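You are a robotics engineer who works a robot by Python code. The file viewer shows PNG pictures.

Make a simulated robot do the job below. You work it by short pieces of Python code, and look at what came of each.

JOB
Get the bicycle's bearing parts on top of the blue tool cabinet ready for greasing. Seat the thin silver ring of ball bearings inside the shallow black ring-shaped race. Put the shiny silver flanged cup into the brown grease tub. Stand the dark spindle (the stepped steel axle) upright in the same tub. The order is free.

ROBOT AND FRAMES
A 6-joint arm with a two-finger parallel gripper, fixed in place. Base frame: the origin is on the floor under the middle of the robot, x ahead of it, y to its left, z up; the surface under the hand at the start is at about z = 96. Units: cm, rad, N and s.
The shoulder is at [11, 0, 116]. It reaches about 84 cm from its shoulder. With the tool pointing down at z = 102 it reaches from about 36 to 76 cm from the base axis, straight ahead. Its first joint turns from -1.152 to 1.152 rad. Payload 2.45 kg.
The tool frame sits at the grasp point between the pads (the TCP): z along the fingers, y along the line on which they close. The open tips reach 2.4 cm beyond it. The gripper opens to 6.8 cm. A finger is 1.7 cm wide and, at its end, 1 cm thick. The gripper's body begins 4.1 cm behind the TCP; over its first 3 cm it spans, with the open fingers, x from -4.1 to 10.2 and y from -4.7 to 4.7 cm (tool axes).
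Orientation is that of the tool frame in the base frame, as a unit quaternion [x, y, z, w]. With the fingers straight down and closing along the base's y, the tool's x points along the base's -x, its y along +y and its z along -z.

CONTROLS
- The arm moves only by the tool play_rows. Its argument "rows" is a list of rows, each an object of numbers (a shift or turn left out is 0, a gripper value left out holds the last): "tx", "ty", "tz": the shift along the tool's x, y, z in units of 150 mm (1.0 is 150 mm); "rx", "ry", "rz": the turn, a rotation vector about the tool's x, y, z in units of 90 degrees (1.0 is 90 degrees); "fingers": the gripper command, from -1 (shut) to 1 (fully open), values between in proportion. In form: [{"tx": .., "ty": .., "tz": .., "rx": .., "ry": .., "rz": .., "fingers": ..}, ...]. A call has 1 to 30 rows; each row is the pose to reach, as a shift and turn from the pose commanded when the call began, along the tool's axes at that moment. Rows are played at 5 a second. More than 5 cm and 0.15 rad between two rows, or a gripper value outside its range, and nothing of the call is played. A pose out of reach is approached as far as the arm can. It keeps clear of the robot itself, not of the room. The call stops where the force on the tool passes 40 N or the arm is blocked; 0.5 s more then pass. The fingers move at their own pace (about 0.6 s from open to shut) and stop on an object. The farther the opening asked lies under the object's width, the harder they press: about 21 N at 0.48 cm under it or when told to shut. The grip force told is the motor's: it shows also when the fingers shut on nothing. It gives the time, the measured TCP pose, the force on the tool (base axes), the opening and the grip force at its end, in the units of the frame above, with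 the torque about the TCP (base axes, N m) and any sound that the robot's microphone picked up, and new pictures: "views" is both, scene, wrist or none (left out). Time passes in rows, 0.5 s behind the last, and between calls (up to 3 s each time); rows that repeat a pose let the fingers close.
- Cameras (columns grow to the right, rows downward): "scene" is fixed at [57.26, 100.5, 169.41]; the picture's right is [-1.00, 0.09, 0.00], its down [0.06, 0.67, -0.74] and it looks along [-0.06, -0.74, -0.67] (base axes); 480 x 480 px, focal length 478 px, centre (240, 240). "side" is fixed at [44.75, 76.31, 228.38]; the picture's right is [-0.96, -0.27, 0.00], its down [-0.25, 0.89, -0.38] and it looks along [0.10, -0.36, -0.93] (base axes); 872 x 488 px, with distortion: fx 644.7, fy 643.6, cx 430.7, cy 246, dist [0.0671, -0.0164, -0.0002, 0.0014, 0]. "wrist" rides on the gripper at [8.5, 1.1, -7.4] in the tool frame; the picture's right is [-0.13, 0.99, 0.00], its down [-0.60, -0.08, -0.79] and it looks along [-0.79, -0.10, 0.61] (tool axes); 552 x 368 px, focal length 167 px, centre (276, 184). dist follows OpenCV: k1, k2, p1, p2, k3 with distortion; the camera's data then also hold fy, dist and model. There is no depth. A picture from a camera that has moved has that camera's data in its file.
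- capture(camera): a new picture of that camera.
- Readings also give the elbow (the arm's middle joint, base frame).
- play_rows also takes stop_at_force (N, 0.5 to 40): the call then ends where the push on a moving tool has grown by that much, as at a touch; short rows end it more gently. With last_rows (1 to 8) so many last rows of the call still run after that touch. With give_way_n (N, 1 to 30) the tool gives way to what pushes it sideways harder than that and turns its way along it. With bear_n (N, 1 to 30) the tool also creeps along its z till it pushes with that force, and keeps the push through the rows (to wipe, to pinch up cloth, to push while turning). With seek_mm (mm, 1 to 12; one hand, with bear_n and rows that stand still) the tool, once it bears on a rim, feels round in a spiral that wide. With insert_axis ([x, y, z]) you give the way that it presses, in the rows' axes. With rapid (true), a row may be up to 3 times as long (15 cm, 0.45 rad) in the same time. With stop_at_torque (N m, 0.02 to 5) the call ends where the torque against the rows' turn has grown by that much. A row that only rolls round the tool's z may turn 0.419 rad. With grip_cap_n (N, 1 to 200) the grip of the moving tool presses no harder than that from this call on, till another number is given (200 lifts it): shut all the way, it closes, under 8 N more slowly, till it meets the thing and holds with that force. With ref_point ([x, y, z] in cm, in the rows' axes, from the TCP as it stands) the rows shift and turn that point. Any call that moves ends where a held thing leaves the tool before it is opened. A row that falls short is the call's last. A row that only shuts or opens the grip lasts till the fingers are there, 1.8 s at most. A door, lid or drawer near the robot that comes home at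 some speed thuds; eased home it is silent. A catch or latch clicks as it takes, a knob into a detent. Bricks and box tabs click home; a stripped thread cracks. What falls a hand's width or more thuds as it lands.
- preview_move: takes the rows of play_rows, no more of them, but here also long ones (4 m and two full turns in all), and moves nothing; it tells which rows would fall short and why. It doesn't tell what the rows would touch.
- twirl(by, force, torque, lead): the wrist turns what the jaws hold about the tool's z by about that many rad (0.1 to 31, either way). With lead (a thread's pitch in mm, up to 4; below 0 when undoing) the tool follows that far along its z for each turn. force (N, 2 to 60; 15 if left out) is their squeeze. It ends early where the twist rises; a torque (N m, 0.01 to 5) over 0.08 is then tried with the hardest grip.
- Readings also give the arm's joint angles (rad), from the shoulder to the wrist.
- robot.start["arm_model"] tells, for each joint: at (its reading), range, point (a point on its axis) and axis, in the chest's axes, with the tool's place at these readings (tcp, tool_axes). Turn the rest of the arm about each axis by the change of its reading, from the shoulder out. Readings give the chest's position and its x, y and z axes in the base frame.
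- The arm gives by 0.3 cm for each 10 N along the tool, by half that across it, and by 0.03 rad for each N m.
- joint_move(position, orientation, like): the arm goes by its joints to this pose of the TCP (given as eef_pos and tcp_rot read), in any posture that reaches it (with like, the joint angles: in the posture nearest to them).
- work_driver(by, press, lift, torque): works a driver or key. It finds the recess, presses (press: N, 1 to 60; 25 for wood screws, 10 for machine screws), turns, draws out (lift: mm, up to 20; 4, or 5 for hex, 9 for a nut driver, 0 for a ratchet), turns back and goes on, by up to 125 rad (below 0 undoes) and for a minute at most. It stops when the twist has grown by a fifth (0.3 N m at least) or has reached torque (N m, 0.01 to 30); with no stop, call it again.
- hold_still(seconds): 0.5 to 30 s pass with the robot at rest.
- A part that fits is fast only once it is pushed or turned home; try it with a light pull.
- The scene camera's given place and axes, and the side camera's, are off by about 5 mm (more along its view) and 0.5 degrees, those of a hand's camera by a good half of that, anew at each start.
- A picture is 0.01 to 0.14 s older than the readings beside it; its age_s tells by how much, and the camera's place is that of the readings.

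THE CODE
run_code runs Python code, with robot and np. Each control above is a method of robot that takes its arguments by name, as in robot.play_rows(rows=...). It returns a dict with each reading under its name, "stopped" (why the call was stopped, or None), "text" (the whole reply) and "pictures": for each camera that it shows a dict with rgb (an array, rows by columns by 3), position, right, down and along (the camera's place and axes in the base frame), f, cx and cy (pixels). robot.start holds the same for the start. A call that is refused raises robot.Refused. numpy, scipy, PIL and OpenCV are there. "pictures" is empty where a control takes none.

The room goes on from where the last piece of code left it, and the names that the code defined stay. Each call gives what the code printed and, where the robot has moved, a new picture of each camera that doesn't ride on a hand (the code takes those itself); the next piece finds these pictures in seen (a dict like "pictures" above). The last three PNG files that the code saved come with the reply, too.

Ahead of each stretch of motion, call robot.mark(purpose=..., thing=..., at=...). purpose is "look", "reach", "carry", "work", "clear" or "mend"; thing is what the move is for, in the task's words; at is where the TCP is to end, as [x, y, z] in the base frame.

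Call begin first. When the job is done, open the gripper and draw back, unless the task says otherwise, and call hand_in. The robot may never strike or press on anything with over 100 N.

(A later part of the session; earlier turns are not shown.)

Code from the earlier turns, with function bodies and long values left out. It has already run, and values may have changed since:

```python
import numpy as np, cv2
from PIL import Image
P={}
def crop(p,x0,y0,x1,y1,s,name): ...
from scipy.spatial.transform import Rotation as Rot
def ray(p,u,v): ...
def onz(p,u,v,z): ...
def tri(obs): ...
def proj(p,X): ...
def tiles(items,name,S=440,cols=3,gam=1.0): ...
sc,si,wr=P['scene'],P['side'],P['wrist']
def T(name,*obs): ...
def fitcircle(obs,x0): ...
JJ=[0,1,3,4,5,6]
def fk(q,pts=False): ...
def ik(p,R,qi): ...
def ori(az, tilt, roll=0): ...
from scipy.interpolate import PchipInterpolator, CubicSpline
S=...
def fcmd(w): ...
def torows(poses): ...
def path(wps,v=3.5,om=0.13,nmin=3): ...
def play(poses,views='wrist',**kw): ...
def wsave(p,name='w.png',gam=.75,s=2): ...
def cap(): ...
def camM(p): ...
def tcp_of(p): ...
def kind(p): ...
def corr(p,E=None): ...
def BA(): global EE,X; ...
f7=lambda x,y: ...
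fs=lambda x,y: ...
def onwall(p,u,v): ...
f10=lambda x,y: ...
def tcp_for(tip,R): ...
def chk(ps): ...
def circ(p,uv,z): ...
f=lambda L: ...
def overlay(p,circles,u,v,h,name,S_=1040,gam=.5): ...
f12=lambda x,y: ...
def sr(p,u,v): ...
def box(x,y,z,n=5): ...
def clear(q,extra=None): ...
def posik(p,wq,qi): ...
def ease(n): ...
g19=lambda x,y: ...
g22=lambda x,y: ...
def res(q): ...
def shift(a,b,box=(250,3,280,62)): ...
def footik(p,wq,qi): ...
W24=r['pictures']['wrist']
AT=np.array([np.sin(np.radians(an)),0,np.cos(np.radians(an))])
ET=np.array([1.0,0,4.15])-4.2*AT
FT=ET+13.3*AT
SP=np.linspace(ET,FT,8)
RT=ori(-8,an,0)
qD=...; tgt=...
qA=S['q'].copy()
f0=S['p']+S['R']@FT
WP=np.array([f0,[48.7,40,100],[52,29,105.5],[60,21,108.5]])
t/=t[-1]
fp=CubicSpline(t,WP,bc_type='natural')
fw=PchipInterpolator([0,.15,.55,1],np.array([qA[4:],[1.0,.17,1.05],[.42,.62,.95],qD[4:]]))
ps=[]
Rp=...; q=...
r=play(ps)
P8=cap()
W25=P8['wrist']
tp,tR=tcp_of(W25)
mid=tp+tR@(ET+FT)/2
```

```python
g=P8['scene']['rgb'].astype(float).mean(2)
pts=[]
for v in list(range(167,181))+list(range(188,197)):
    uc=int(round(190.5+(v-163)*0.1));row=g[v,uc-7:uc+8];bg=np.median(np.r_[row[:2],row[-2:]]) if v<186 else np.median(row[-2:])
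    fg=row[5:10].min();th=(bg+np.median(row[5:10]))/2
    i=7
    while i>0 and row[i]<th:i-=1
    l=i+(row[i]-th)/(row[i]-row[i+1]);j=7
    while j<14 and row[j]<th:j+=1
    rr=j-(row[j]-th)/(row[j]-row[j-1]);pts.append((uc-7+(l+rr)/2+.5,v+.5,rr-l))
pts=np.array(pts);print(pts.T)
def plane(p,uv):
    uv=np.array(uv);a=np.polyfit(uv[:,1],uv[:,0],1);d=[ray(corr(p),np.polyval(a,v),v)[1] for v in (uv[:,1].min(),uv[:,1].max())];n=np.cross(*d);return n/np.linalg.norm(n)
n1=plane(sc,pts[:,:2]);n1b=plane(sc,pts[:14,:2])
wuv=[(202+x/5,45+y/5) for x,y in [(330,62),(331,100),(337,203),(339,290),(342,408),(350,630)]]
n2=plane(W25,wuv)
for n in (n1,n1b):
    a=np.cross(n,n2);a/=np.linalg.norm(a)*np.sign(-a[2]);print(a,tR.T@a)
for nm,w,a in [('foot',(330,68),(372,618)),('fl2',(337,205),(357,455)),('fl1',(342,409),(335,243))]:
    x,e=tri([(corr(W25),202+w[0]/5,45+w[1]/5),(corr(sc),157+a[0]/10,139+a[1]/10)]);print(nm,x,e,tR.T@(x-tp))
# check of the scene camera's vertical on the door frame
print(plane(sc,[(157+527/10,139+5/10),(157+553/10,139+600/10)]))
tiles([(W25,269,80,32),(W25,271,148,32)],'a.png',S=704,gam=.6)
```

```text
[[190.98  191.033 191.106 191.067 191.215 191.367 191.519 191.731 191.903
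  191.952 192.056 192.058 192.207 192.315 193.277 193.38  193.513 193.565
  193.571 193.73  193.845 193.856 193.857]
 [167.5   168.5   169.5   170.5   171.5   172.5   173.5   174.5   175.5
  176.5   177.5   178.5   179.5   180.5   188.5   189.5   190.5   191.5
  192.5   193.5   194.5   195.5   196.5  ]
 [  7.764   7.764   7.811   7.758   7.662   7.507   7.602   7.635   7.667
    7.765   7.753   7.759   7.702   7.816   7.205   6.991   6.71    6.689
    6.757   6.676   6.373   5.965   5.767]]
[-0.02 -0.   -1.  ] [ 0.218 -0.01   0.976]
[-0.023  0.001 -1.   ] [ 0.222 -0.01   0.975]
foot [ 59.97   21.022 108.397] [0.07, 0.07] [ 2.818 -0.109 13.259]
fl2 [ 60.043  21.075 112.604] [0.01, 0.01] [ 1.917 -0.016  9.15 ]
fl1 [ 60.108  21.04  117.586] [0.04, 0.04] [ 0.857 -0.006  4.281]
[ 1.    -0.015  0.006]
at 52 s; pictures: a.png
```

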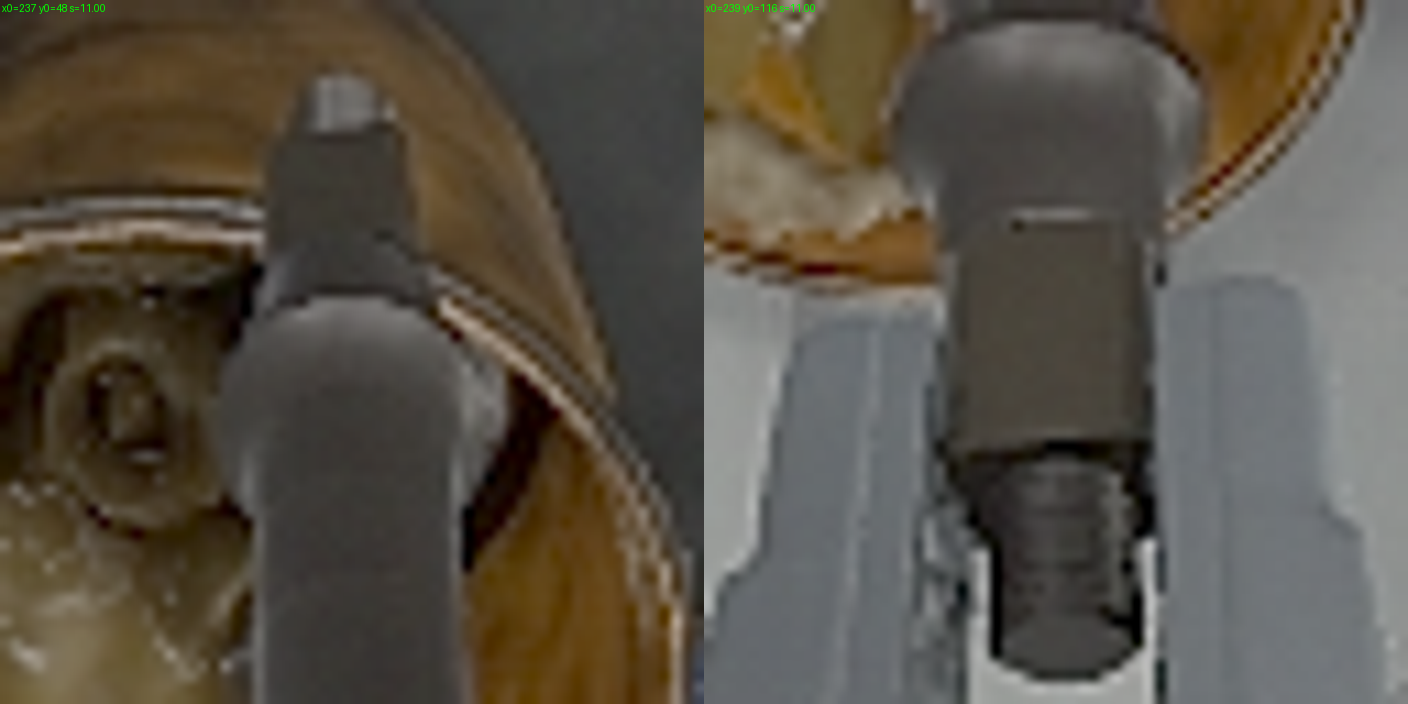

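```python
a=np.array([-.02,-.001,-1]);a/=np.linalg.norm(a);AT=tR.T@a;FT=np.array([2.85,-.1,13.2]);ET=FT-13.3*AT
def upright(Rm): return Rot.from_rotvec(np.cross(Rm@AT,[0,0,-1])).as_matrix()
RU=upright(tR)@S['R']
ft=lambda f:np.array(f)-upright(tR)@tR@FT
ps=path([(ft([68.5,18.3,108]),RU,0),(ft([71.3,17.5,104.5]),RU,0),(ft([71.5,17.4,99.0]),RU,0)],v=2.2)
print(robot.preview_move(rows=torows(ps))['text'])
r=play(ps);P9=cap();W26=P9['wrist'];tp,tR=tcp_of(W26);print(tp,tp+tR@FT,tR@AT,fk(S['q'])[1]@AT)
mid=tp+tR@(ET+FT)/2
tiles([(W26,272,90,90),(P9['scene'],*proj(corr(sc),mid)[0],40),(P9['side'],*proj(corr(si),mid)[0],40)],'a.png',S=700,cols=2,gam=.55)
```

```text
every row is in reach
stopped None | t 54.4 pos [71.45, 17.56, 112.72] cmd [ 71.39  17.36 112.5 ] F [0.5, 0.4, -2.4] T [-0.01, 0.03, 0.02] w 1.33 g 20.7 q [-0.309, 0.833, 0.0, 0.974, -0.096, 1.134, 0.478] roterr 0.0077
["joints allow a turn about the tool's z of: [2.443, -3.491]"]
[ 71.516  17.761 112.664] [71.631 17.764 99.16 ] [ 0.001 -0.002 -1.   ] [-0.001 -0.003 -1.   ]
at 54 s; pictures: scene, side, a.png
```

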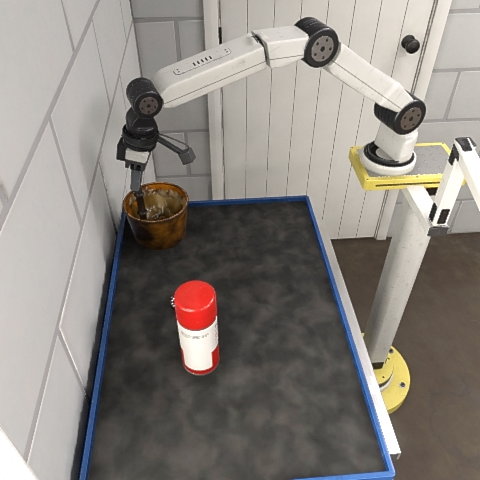

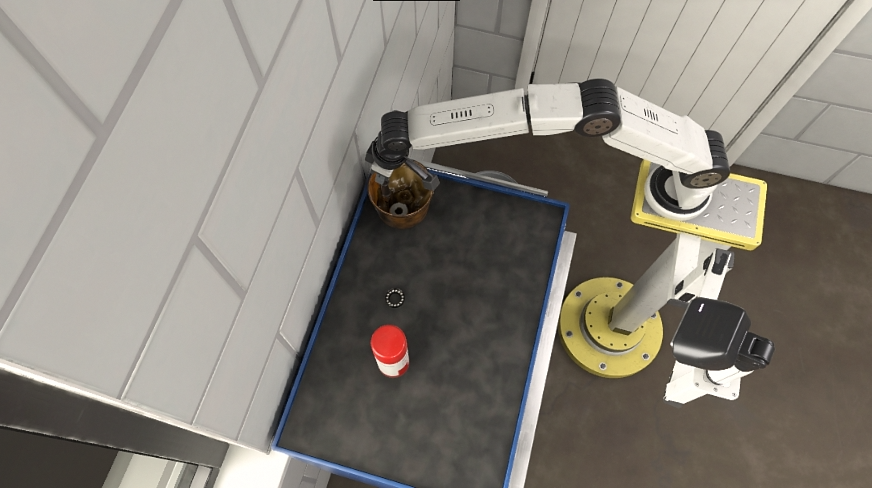

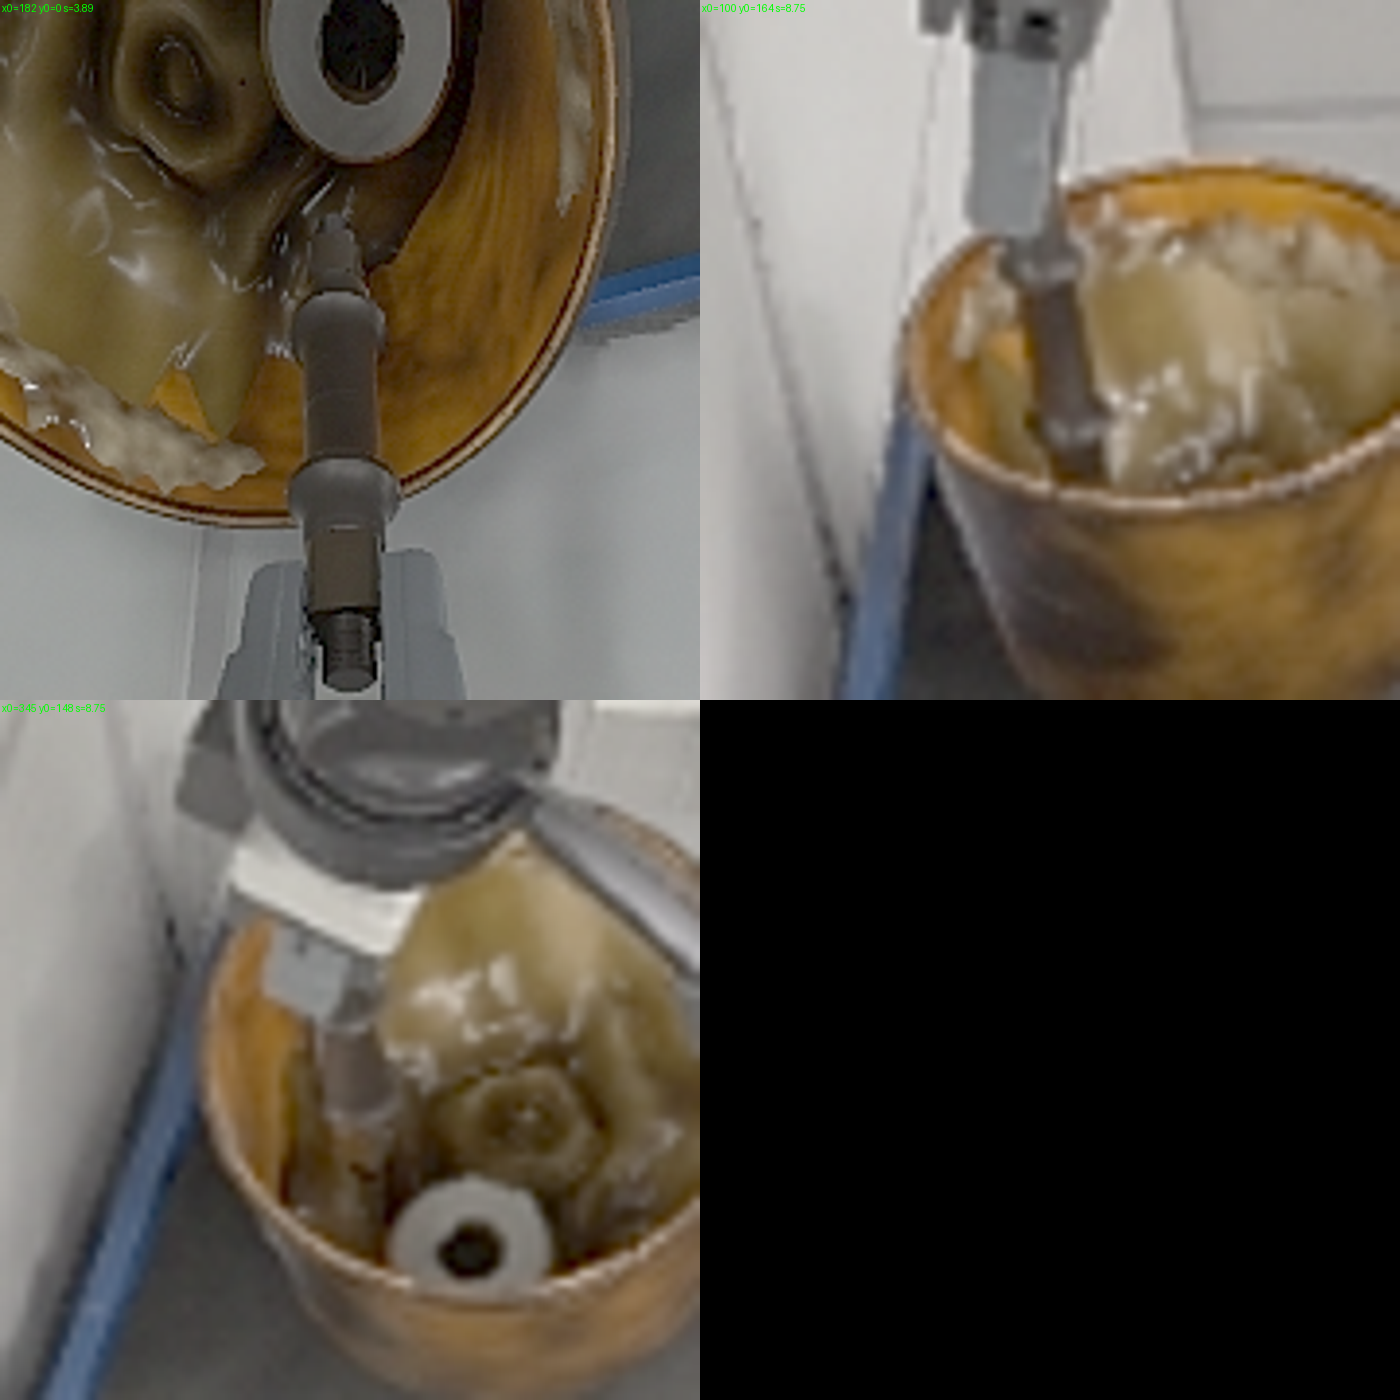

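```python
p0=S['p'].copy();R0_=S['R'].copy();off=tp-p0
dz=[.3,.6,.9,1.1,1.25]+[1.25+.08*i for i in range(1,20)]
r=play([(p0+[0,0,-d],R0_,0) for d in dz],stop_at_force=2.5)
W27=r['pictures']['wrist'];tp,tR=tcp_of(W27);print(tp,tp+tR@FT,tR@AT)
if r['stopped']: S['R']=R0_;S['p']=np.r_[p0[:2],tp[2]-off[2]]
tiles([(W26,272,115,70),(W27,272,115,70)],'a.png',S=700,cols=2,gam=.55)
```

```text
stopped stopped in row 14: the force on the tool changed by as much as was asked; the commanded pose now lies on the row's line, as far along as the tool got | t 57.7 pos [71.35, 17.65, 110.98] cmd [ 71.35  17.65 110.98] F [-0.7, 0.6, -3.4] T [-0.02, 0.03, 0.0] w 1.33 g 21.3 q [-0.307, 0.843, 0.0, 1.004, -0.096, 1.094, 0.482] roterr 0.0
["joints allow a turn about the tool's z of: [2.443, -3.491]", "stopped in row 14: the force on the tool changed by as much as was asked; the commanded pose now lies on the row's line, as far along as the tool got"]
[ 71.482  17.588 111.011] [71.568 17.601 97.507] [-0.002 -0.002 -1.   ]
at 58 s; pictures: scene, side, a.png
```

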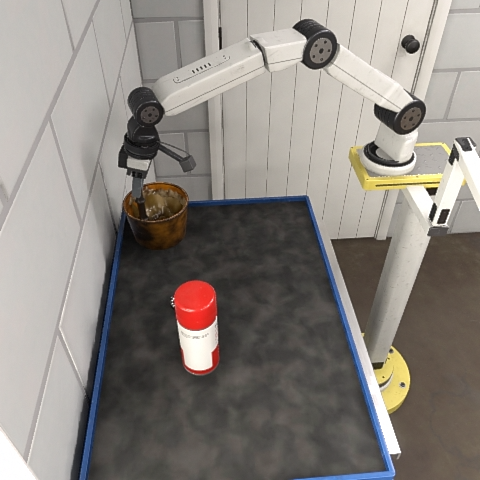

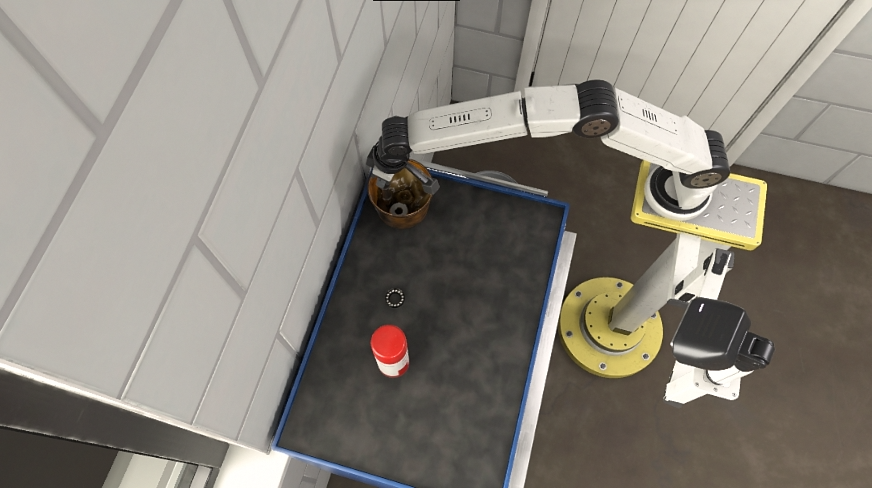

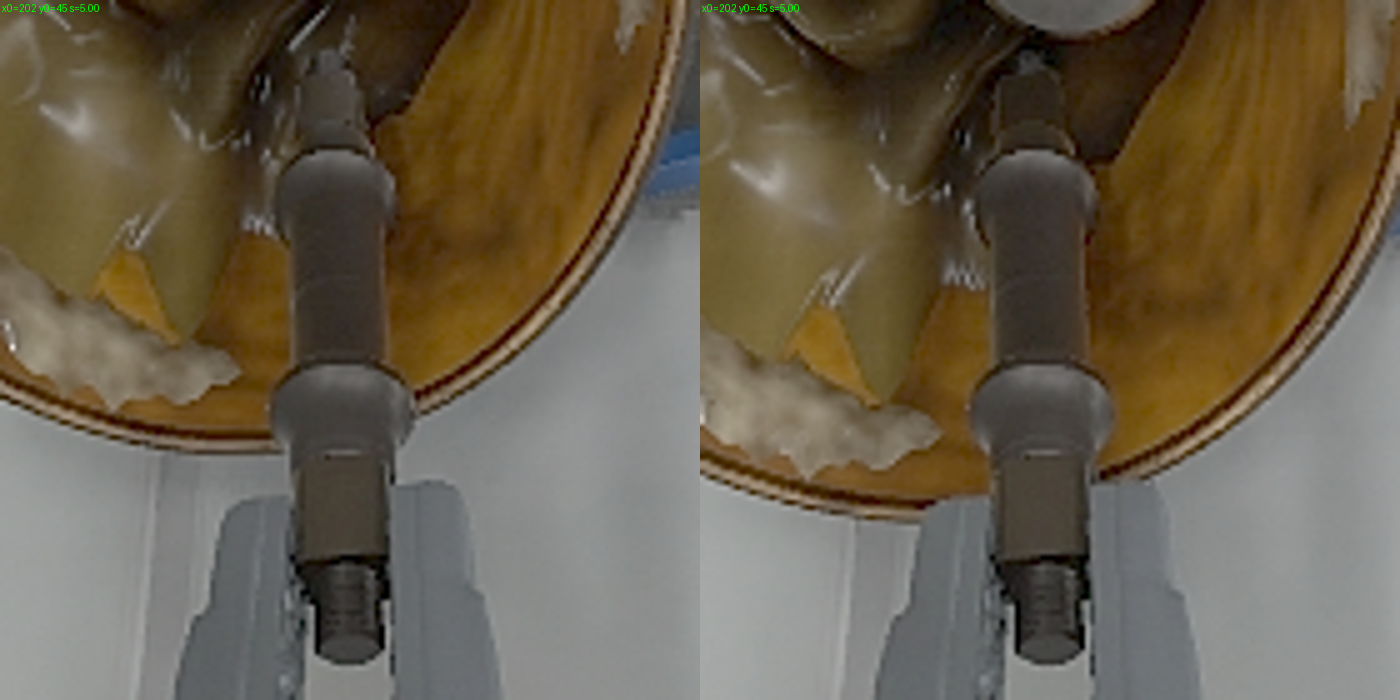

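```python
p1=S['p']+[0,0,-.1]
r=play([(S['p']+[0,0,-.05],S['R'],0)]+[(p1,S['R'],0)]*3)
W28=r['pictures']['wrist'];tp,tR=tcp_of(W28);print(tp,tp+tR@FT,tR@AT,shift(W27,W28,(258,72,280,100)))
```

```text
stopped None | t 58.5 pos [71.36, 17.65, 110.98] cmd [ 71.39  17.36 110.75] F [-0.7, 0.3, 0.0] T [-0.03, -0.01, -0.01] w 1.33 g 21.2 q [-0.307, 0.843, 0.0, 1.004, -0.098, 1.093, 0.482] roterr 0.0077
['mean force: [0.15, 0.41, -0.6]', "joints allow a turn about the tool's z of: [2.443, -3.491]"]
[ 71.488  17.59  111.011] [71.588 17.608 97.507] [-0.    -0.001 -1.   ] (0, 0, 0.9911181926727295)
at 59 s; pictures: scene, side
```

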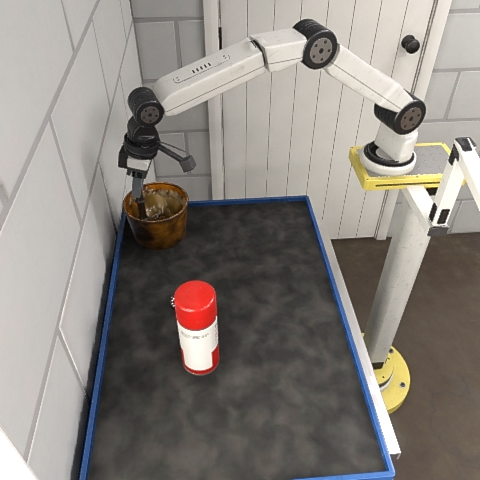

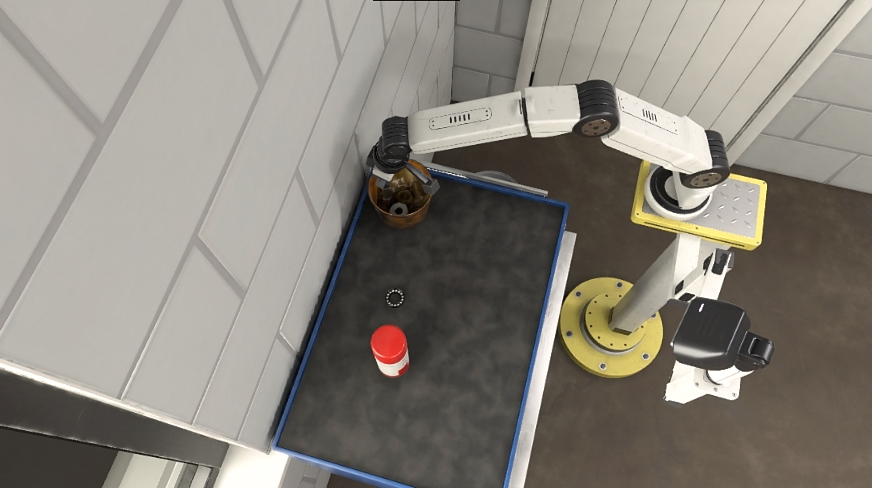

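```python
robot.mark(purpose='clear',thing='dark spindle',at=[62,19,122])
r=play([(S['p'],S['R'],w) for w in (1.25,1.6,1.95,2.4)])
W29=r['pictures']['wrist'];print(shift(W28,W29,(255,115,286,180)))
P10=cap();print(shift(W28,P10['wrist'],(255,115,286,180)))
tiles([(W28,272,115,70),(P10['wrist'],272,115,70)],'a.png',S=700,cols=2,gam=.55)
```

```text
stopped None | t 59.5 pos [71.36, 17.65, 110.8] cmd [ 71.39  17.36 110.75] F [-0.4, 0.1, -0.5] T [0.0, 0.03, 0.01] w 2.44 g 0.1 q [-0.307, 0.845, 0.0, 1.005, -0.098, 1.091, 0.482] roterr 0.0077
['mean force: [-0.27, -0.25, -0.08]', "joints allow a turn about the tool's z of: [2.443, -3.491]"]
(-1, -58, 0.3308666944503784)
(-1, -58, 0.32702893018722534)
at 60 s; pictures: scene, side, a.png
```

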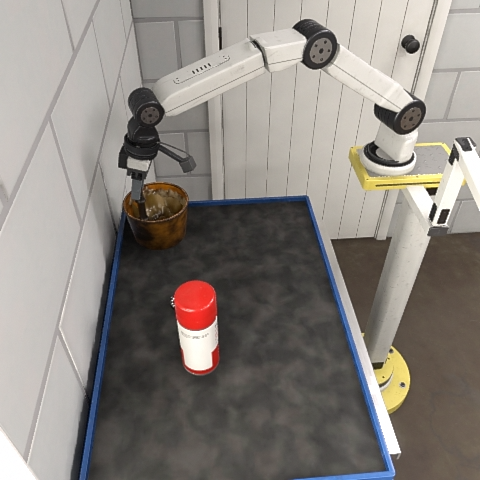

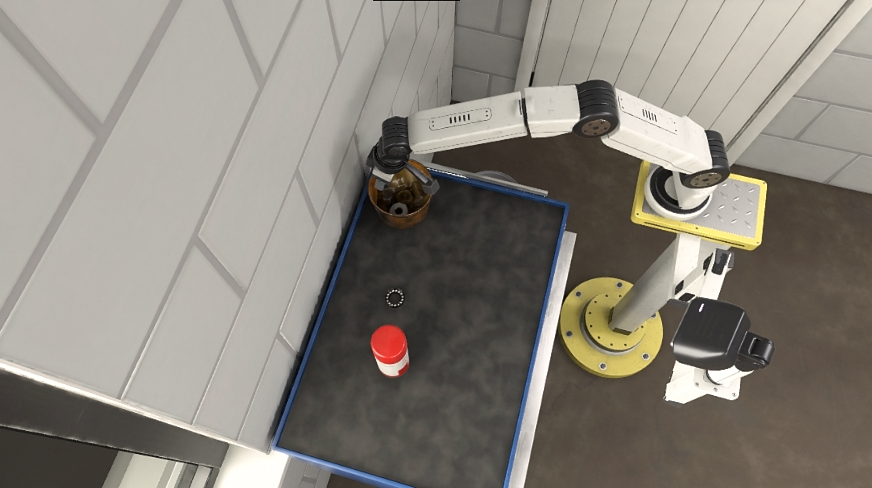

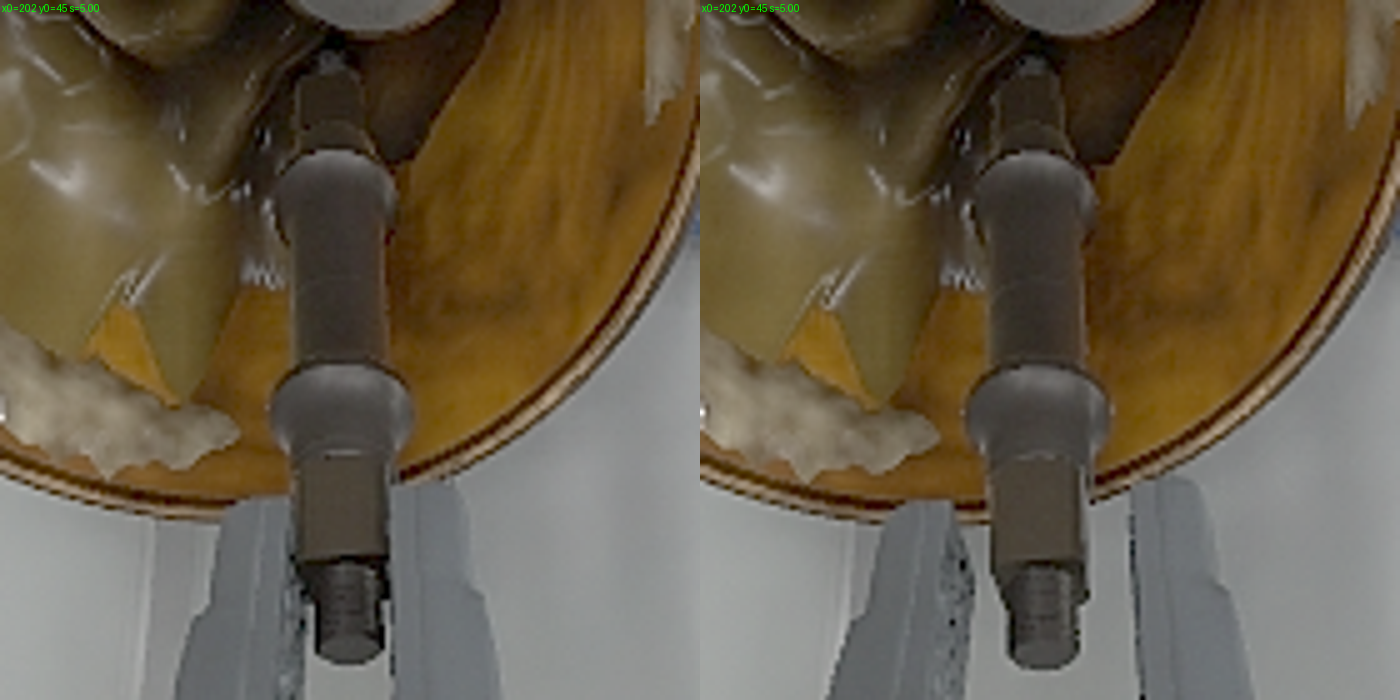

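```python
p0=S['p'].copy()
ps=path([(p0+[0,0,1],None,4.2),(p0+[0,0,5],None,6.8),([68,18,120],None,6.8),([60,19,122],None,6.8)],v=2.2)
r=play(ps);W30=r['pictures']['wrist']
r2=robot.hold_still(seconds=2);print(r2['text'])
P11=cap()
tiles([(W30,262,95,70),(P11['wrist'],262,95,70),(P11['scene'],156,205,45),(P11['side'],401,193,45),(P11['side'],395,298,20),(P11['side'],390,345,45)],'a.png',S=460,cols=3,gam=.55)
for c in ['scene']:
    d=np.abs(P11[c]['rgb'].astype(int)-P[c]['rgb']).sum(2).clip(0,255).astype(np.uint8);Image.fromarray(d).save(c+'_d.png')
```

```text
stopped None | t 62.0 pos [60.1, 19.07, 122.14] cmd [ 60.  19. 122.] F [-0.1, -0.1, -0.4] T [0.05, -0.01, -0.01] w 6.79 g 0.0 q [-0.407, 0.403, 0.0, 1.384, -0.117, 1.161, 0.581] roterr 0.0062
["joints allow a turn about the tool's z of: [2.443, -3.491]"]
time_s: 64.0
eef_pos: [60.11, 19.08, 122.12]
tcp_rot: [0.069, 0.991, -0.002, 0.112]
force: [1.0, -0.7, 0.0]
mean force: [0.02, -0.14, 0.04]
torque: [-0.02, 0.0, 0.0]
gripper_width: 6.79
grip_force: 0.1
joint angles: [-0.407, 0.403, 0.0, 1.384, -0.115, 1.162, 0.581]
elbow: [25.25, 6.23, 143.87]
chest position: [11.05, -0.07, 115.91]
chest axes: [[1.0, 0.0, 0.0], [0.0, 1.0, 0.0], [0.0, 0.0, 1.0]]
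at 64 s; pictures: scene, side, a.png, scene_d.png
```

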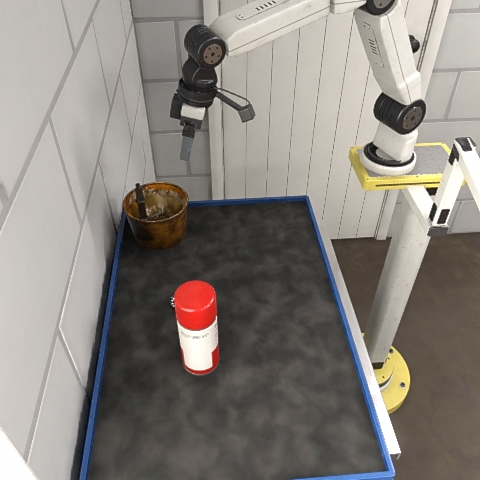

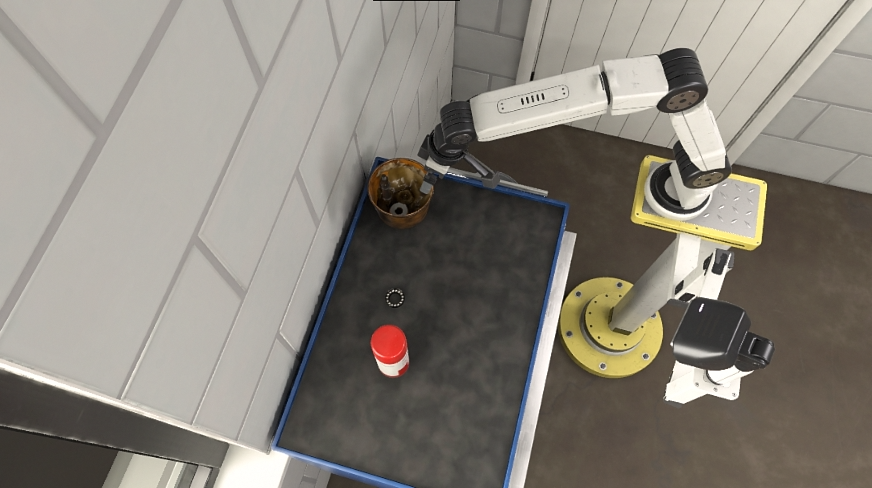

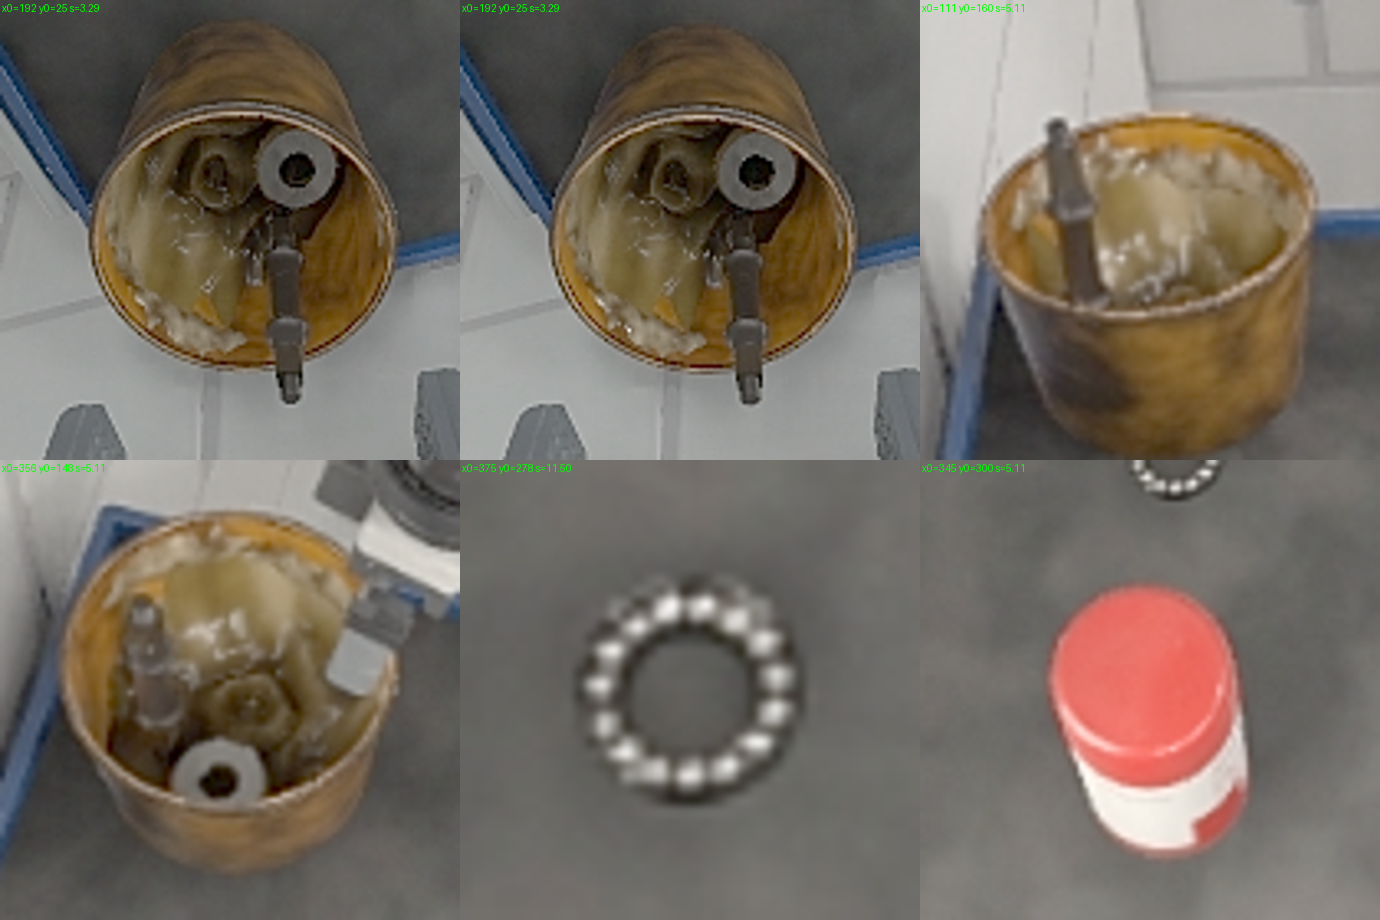

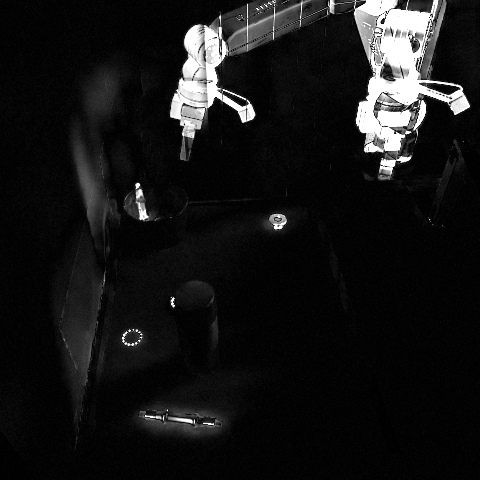

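Request:
hand_in()

```text
Handed in.
```

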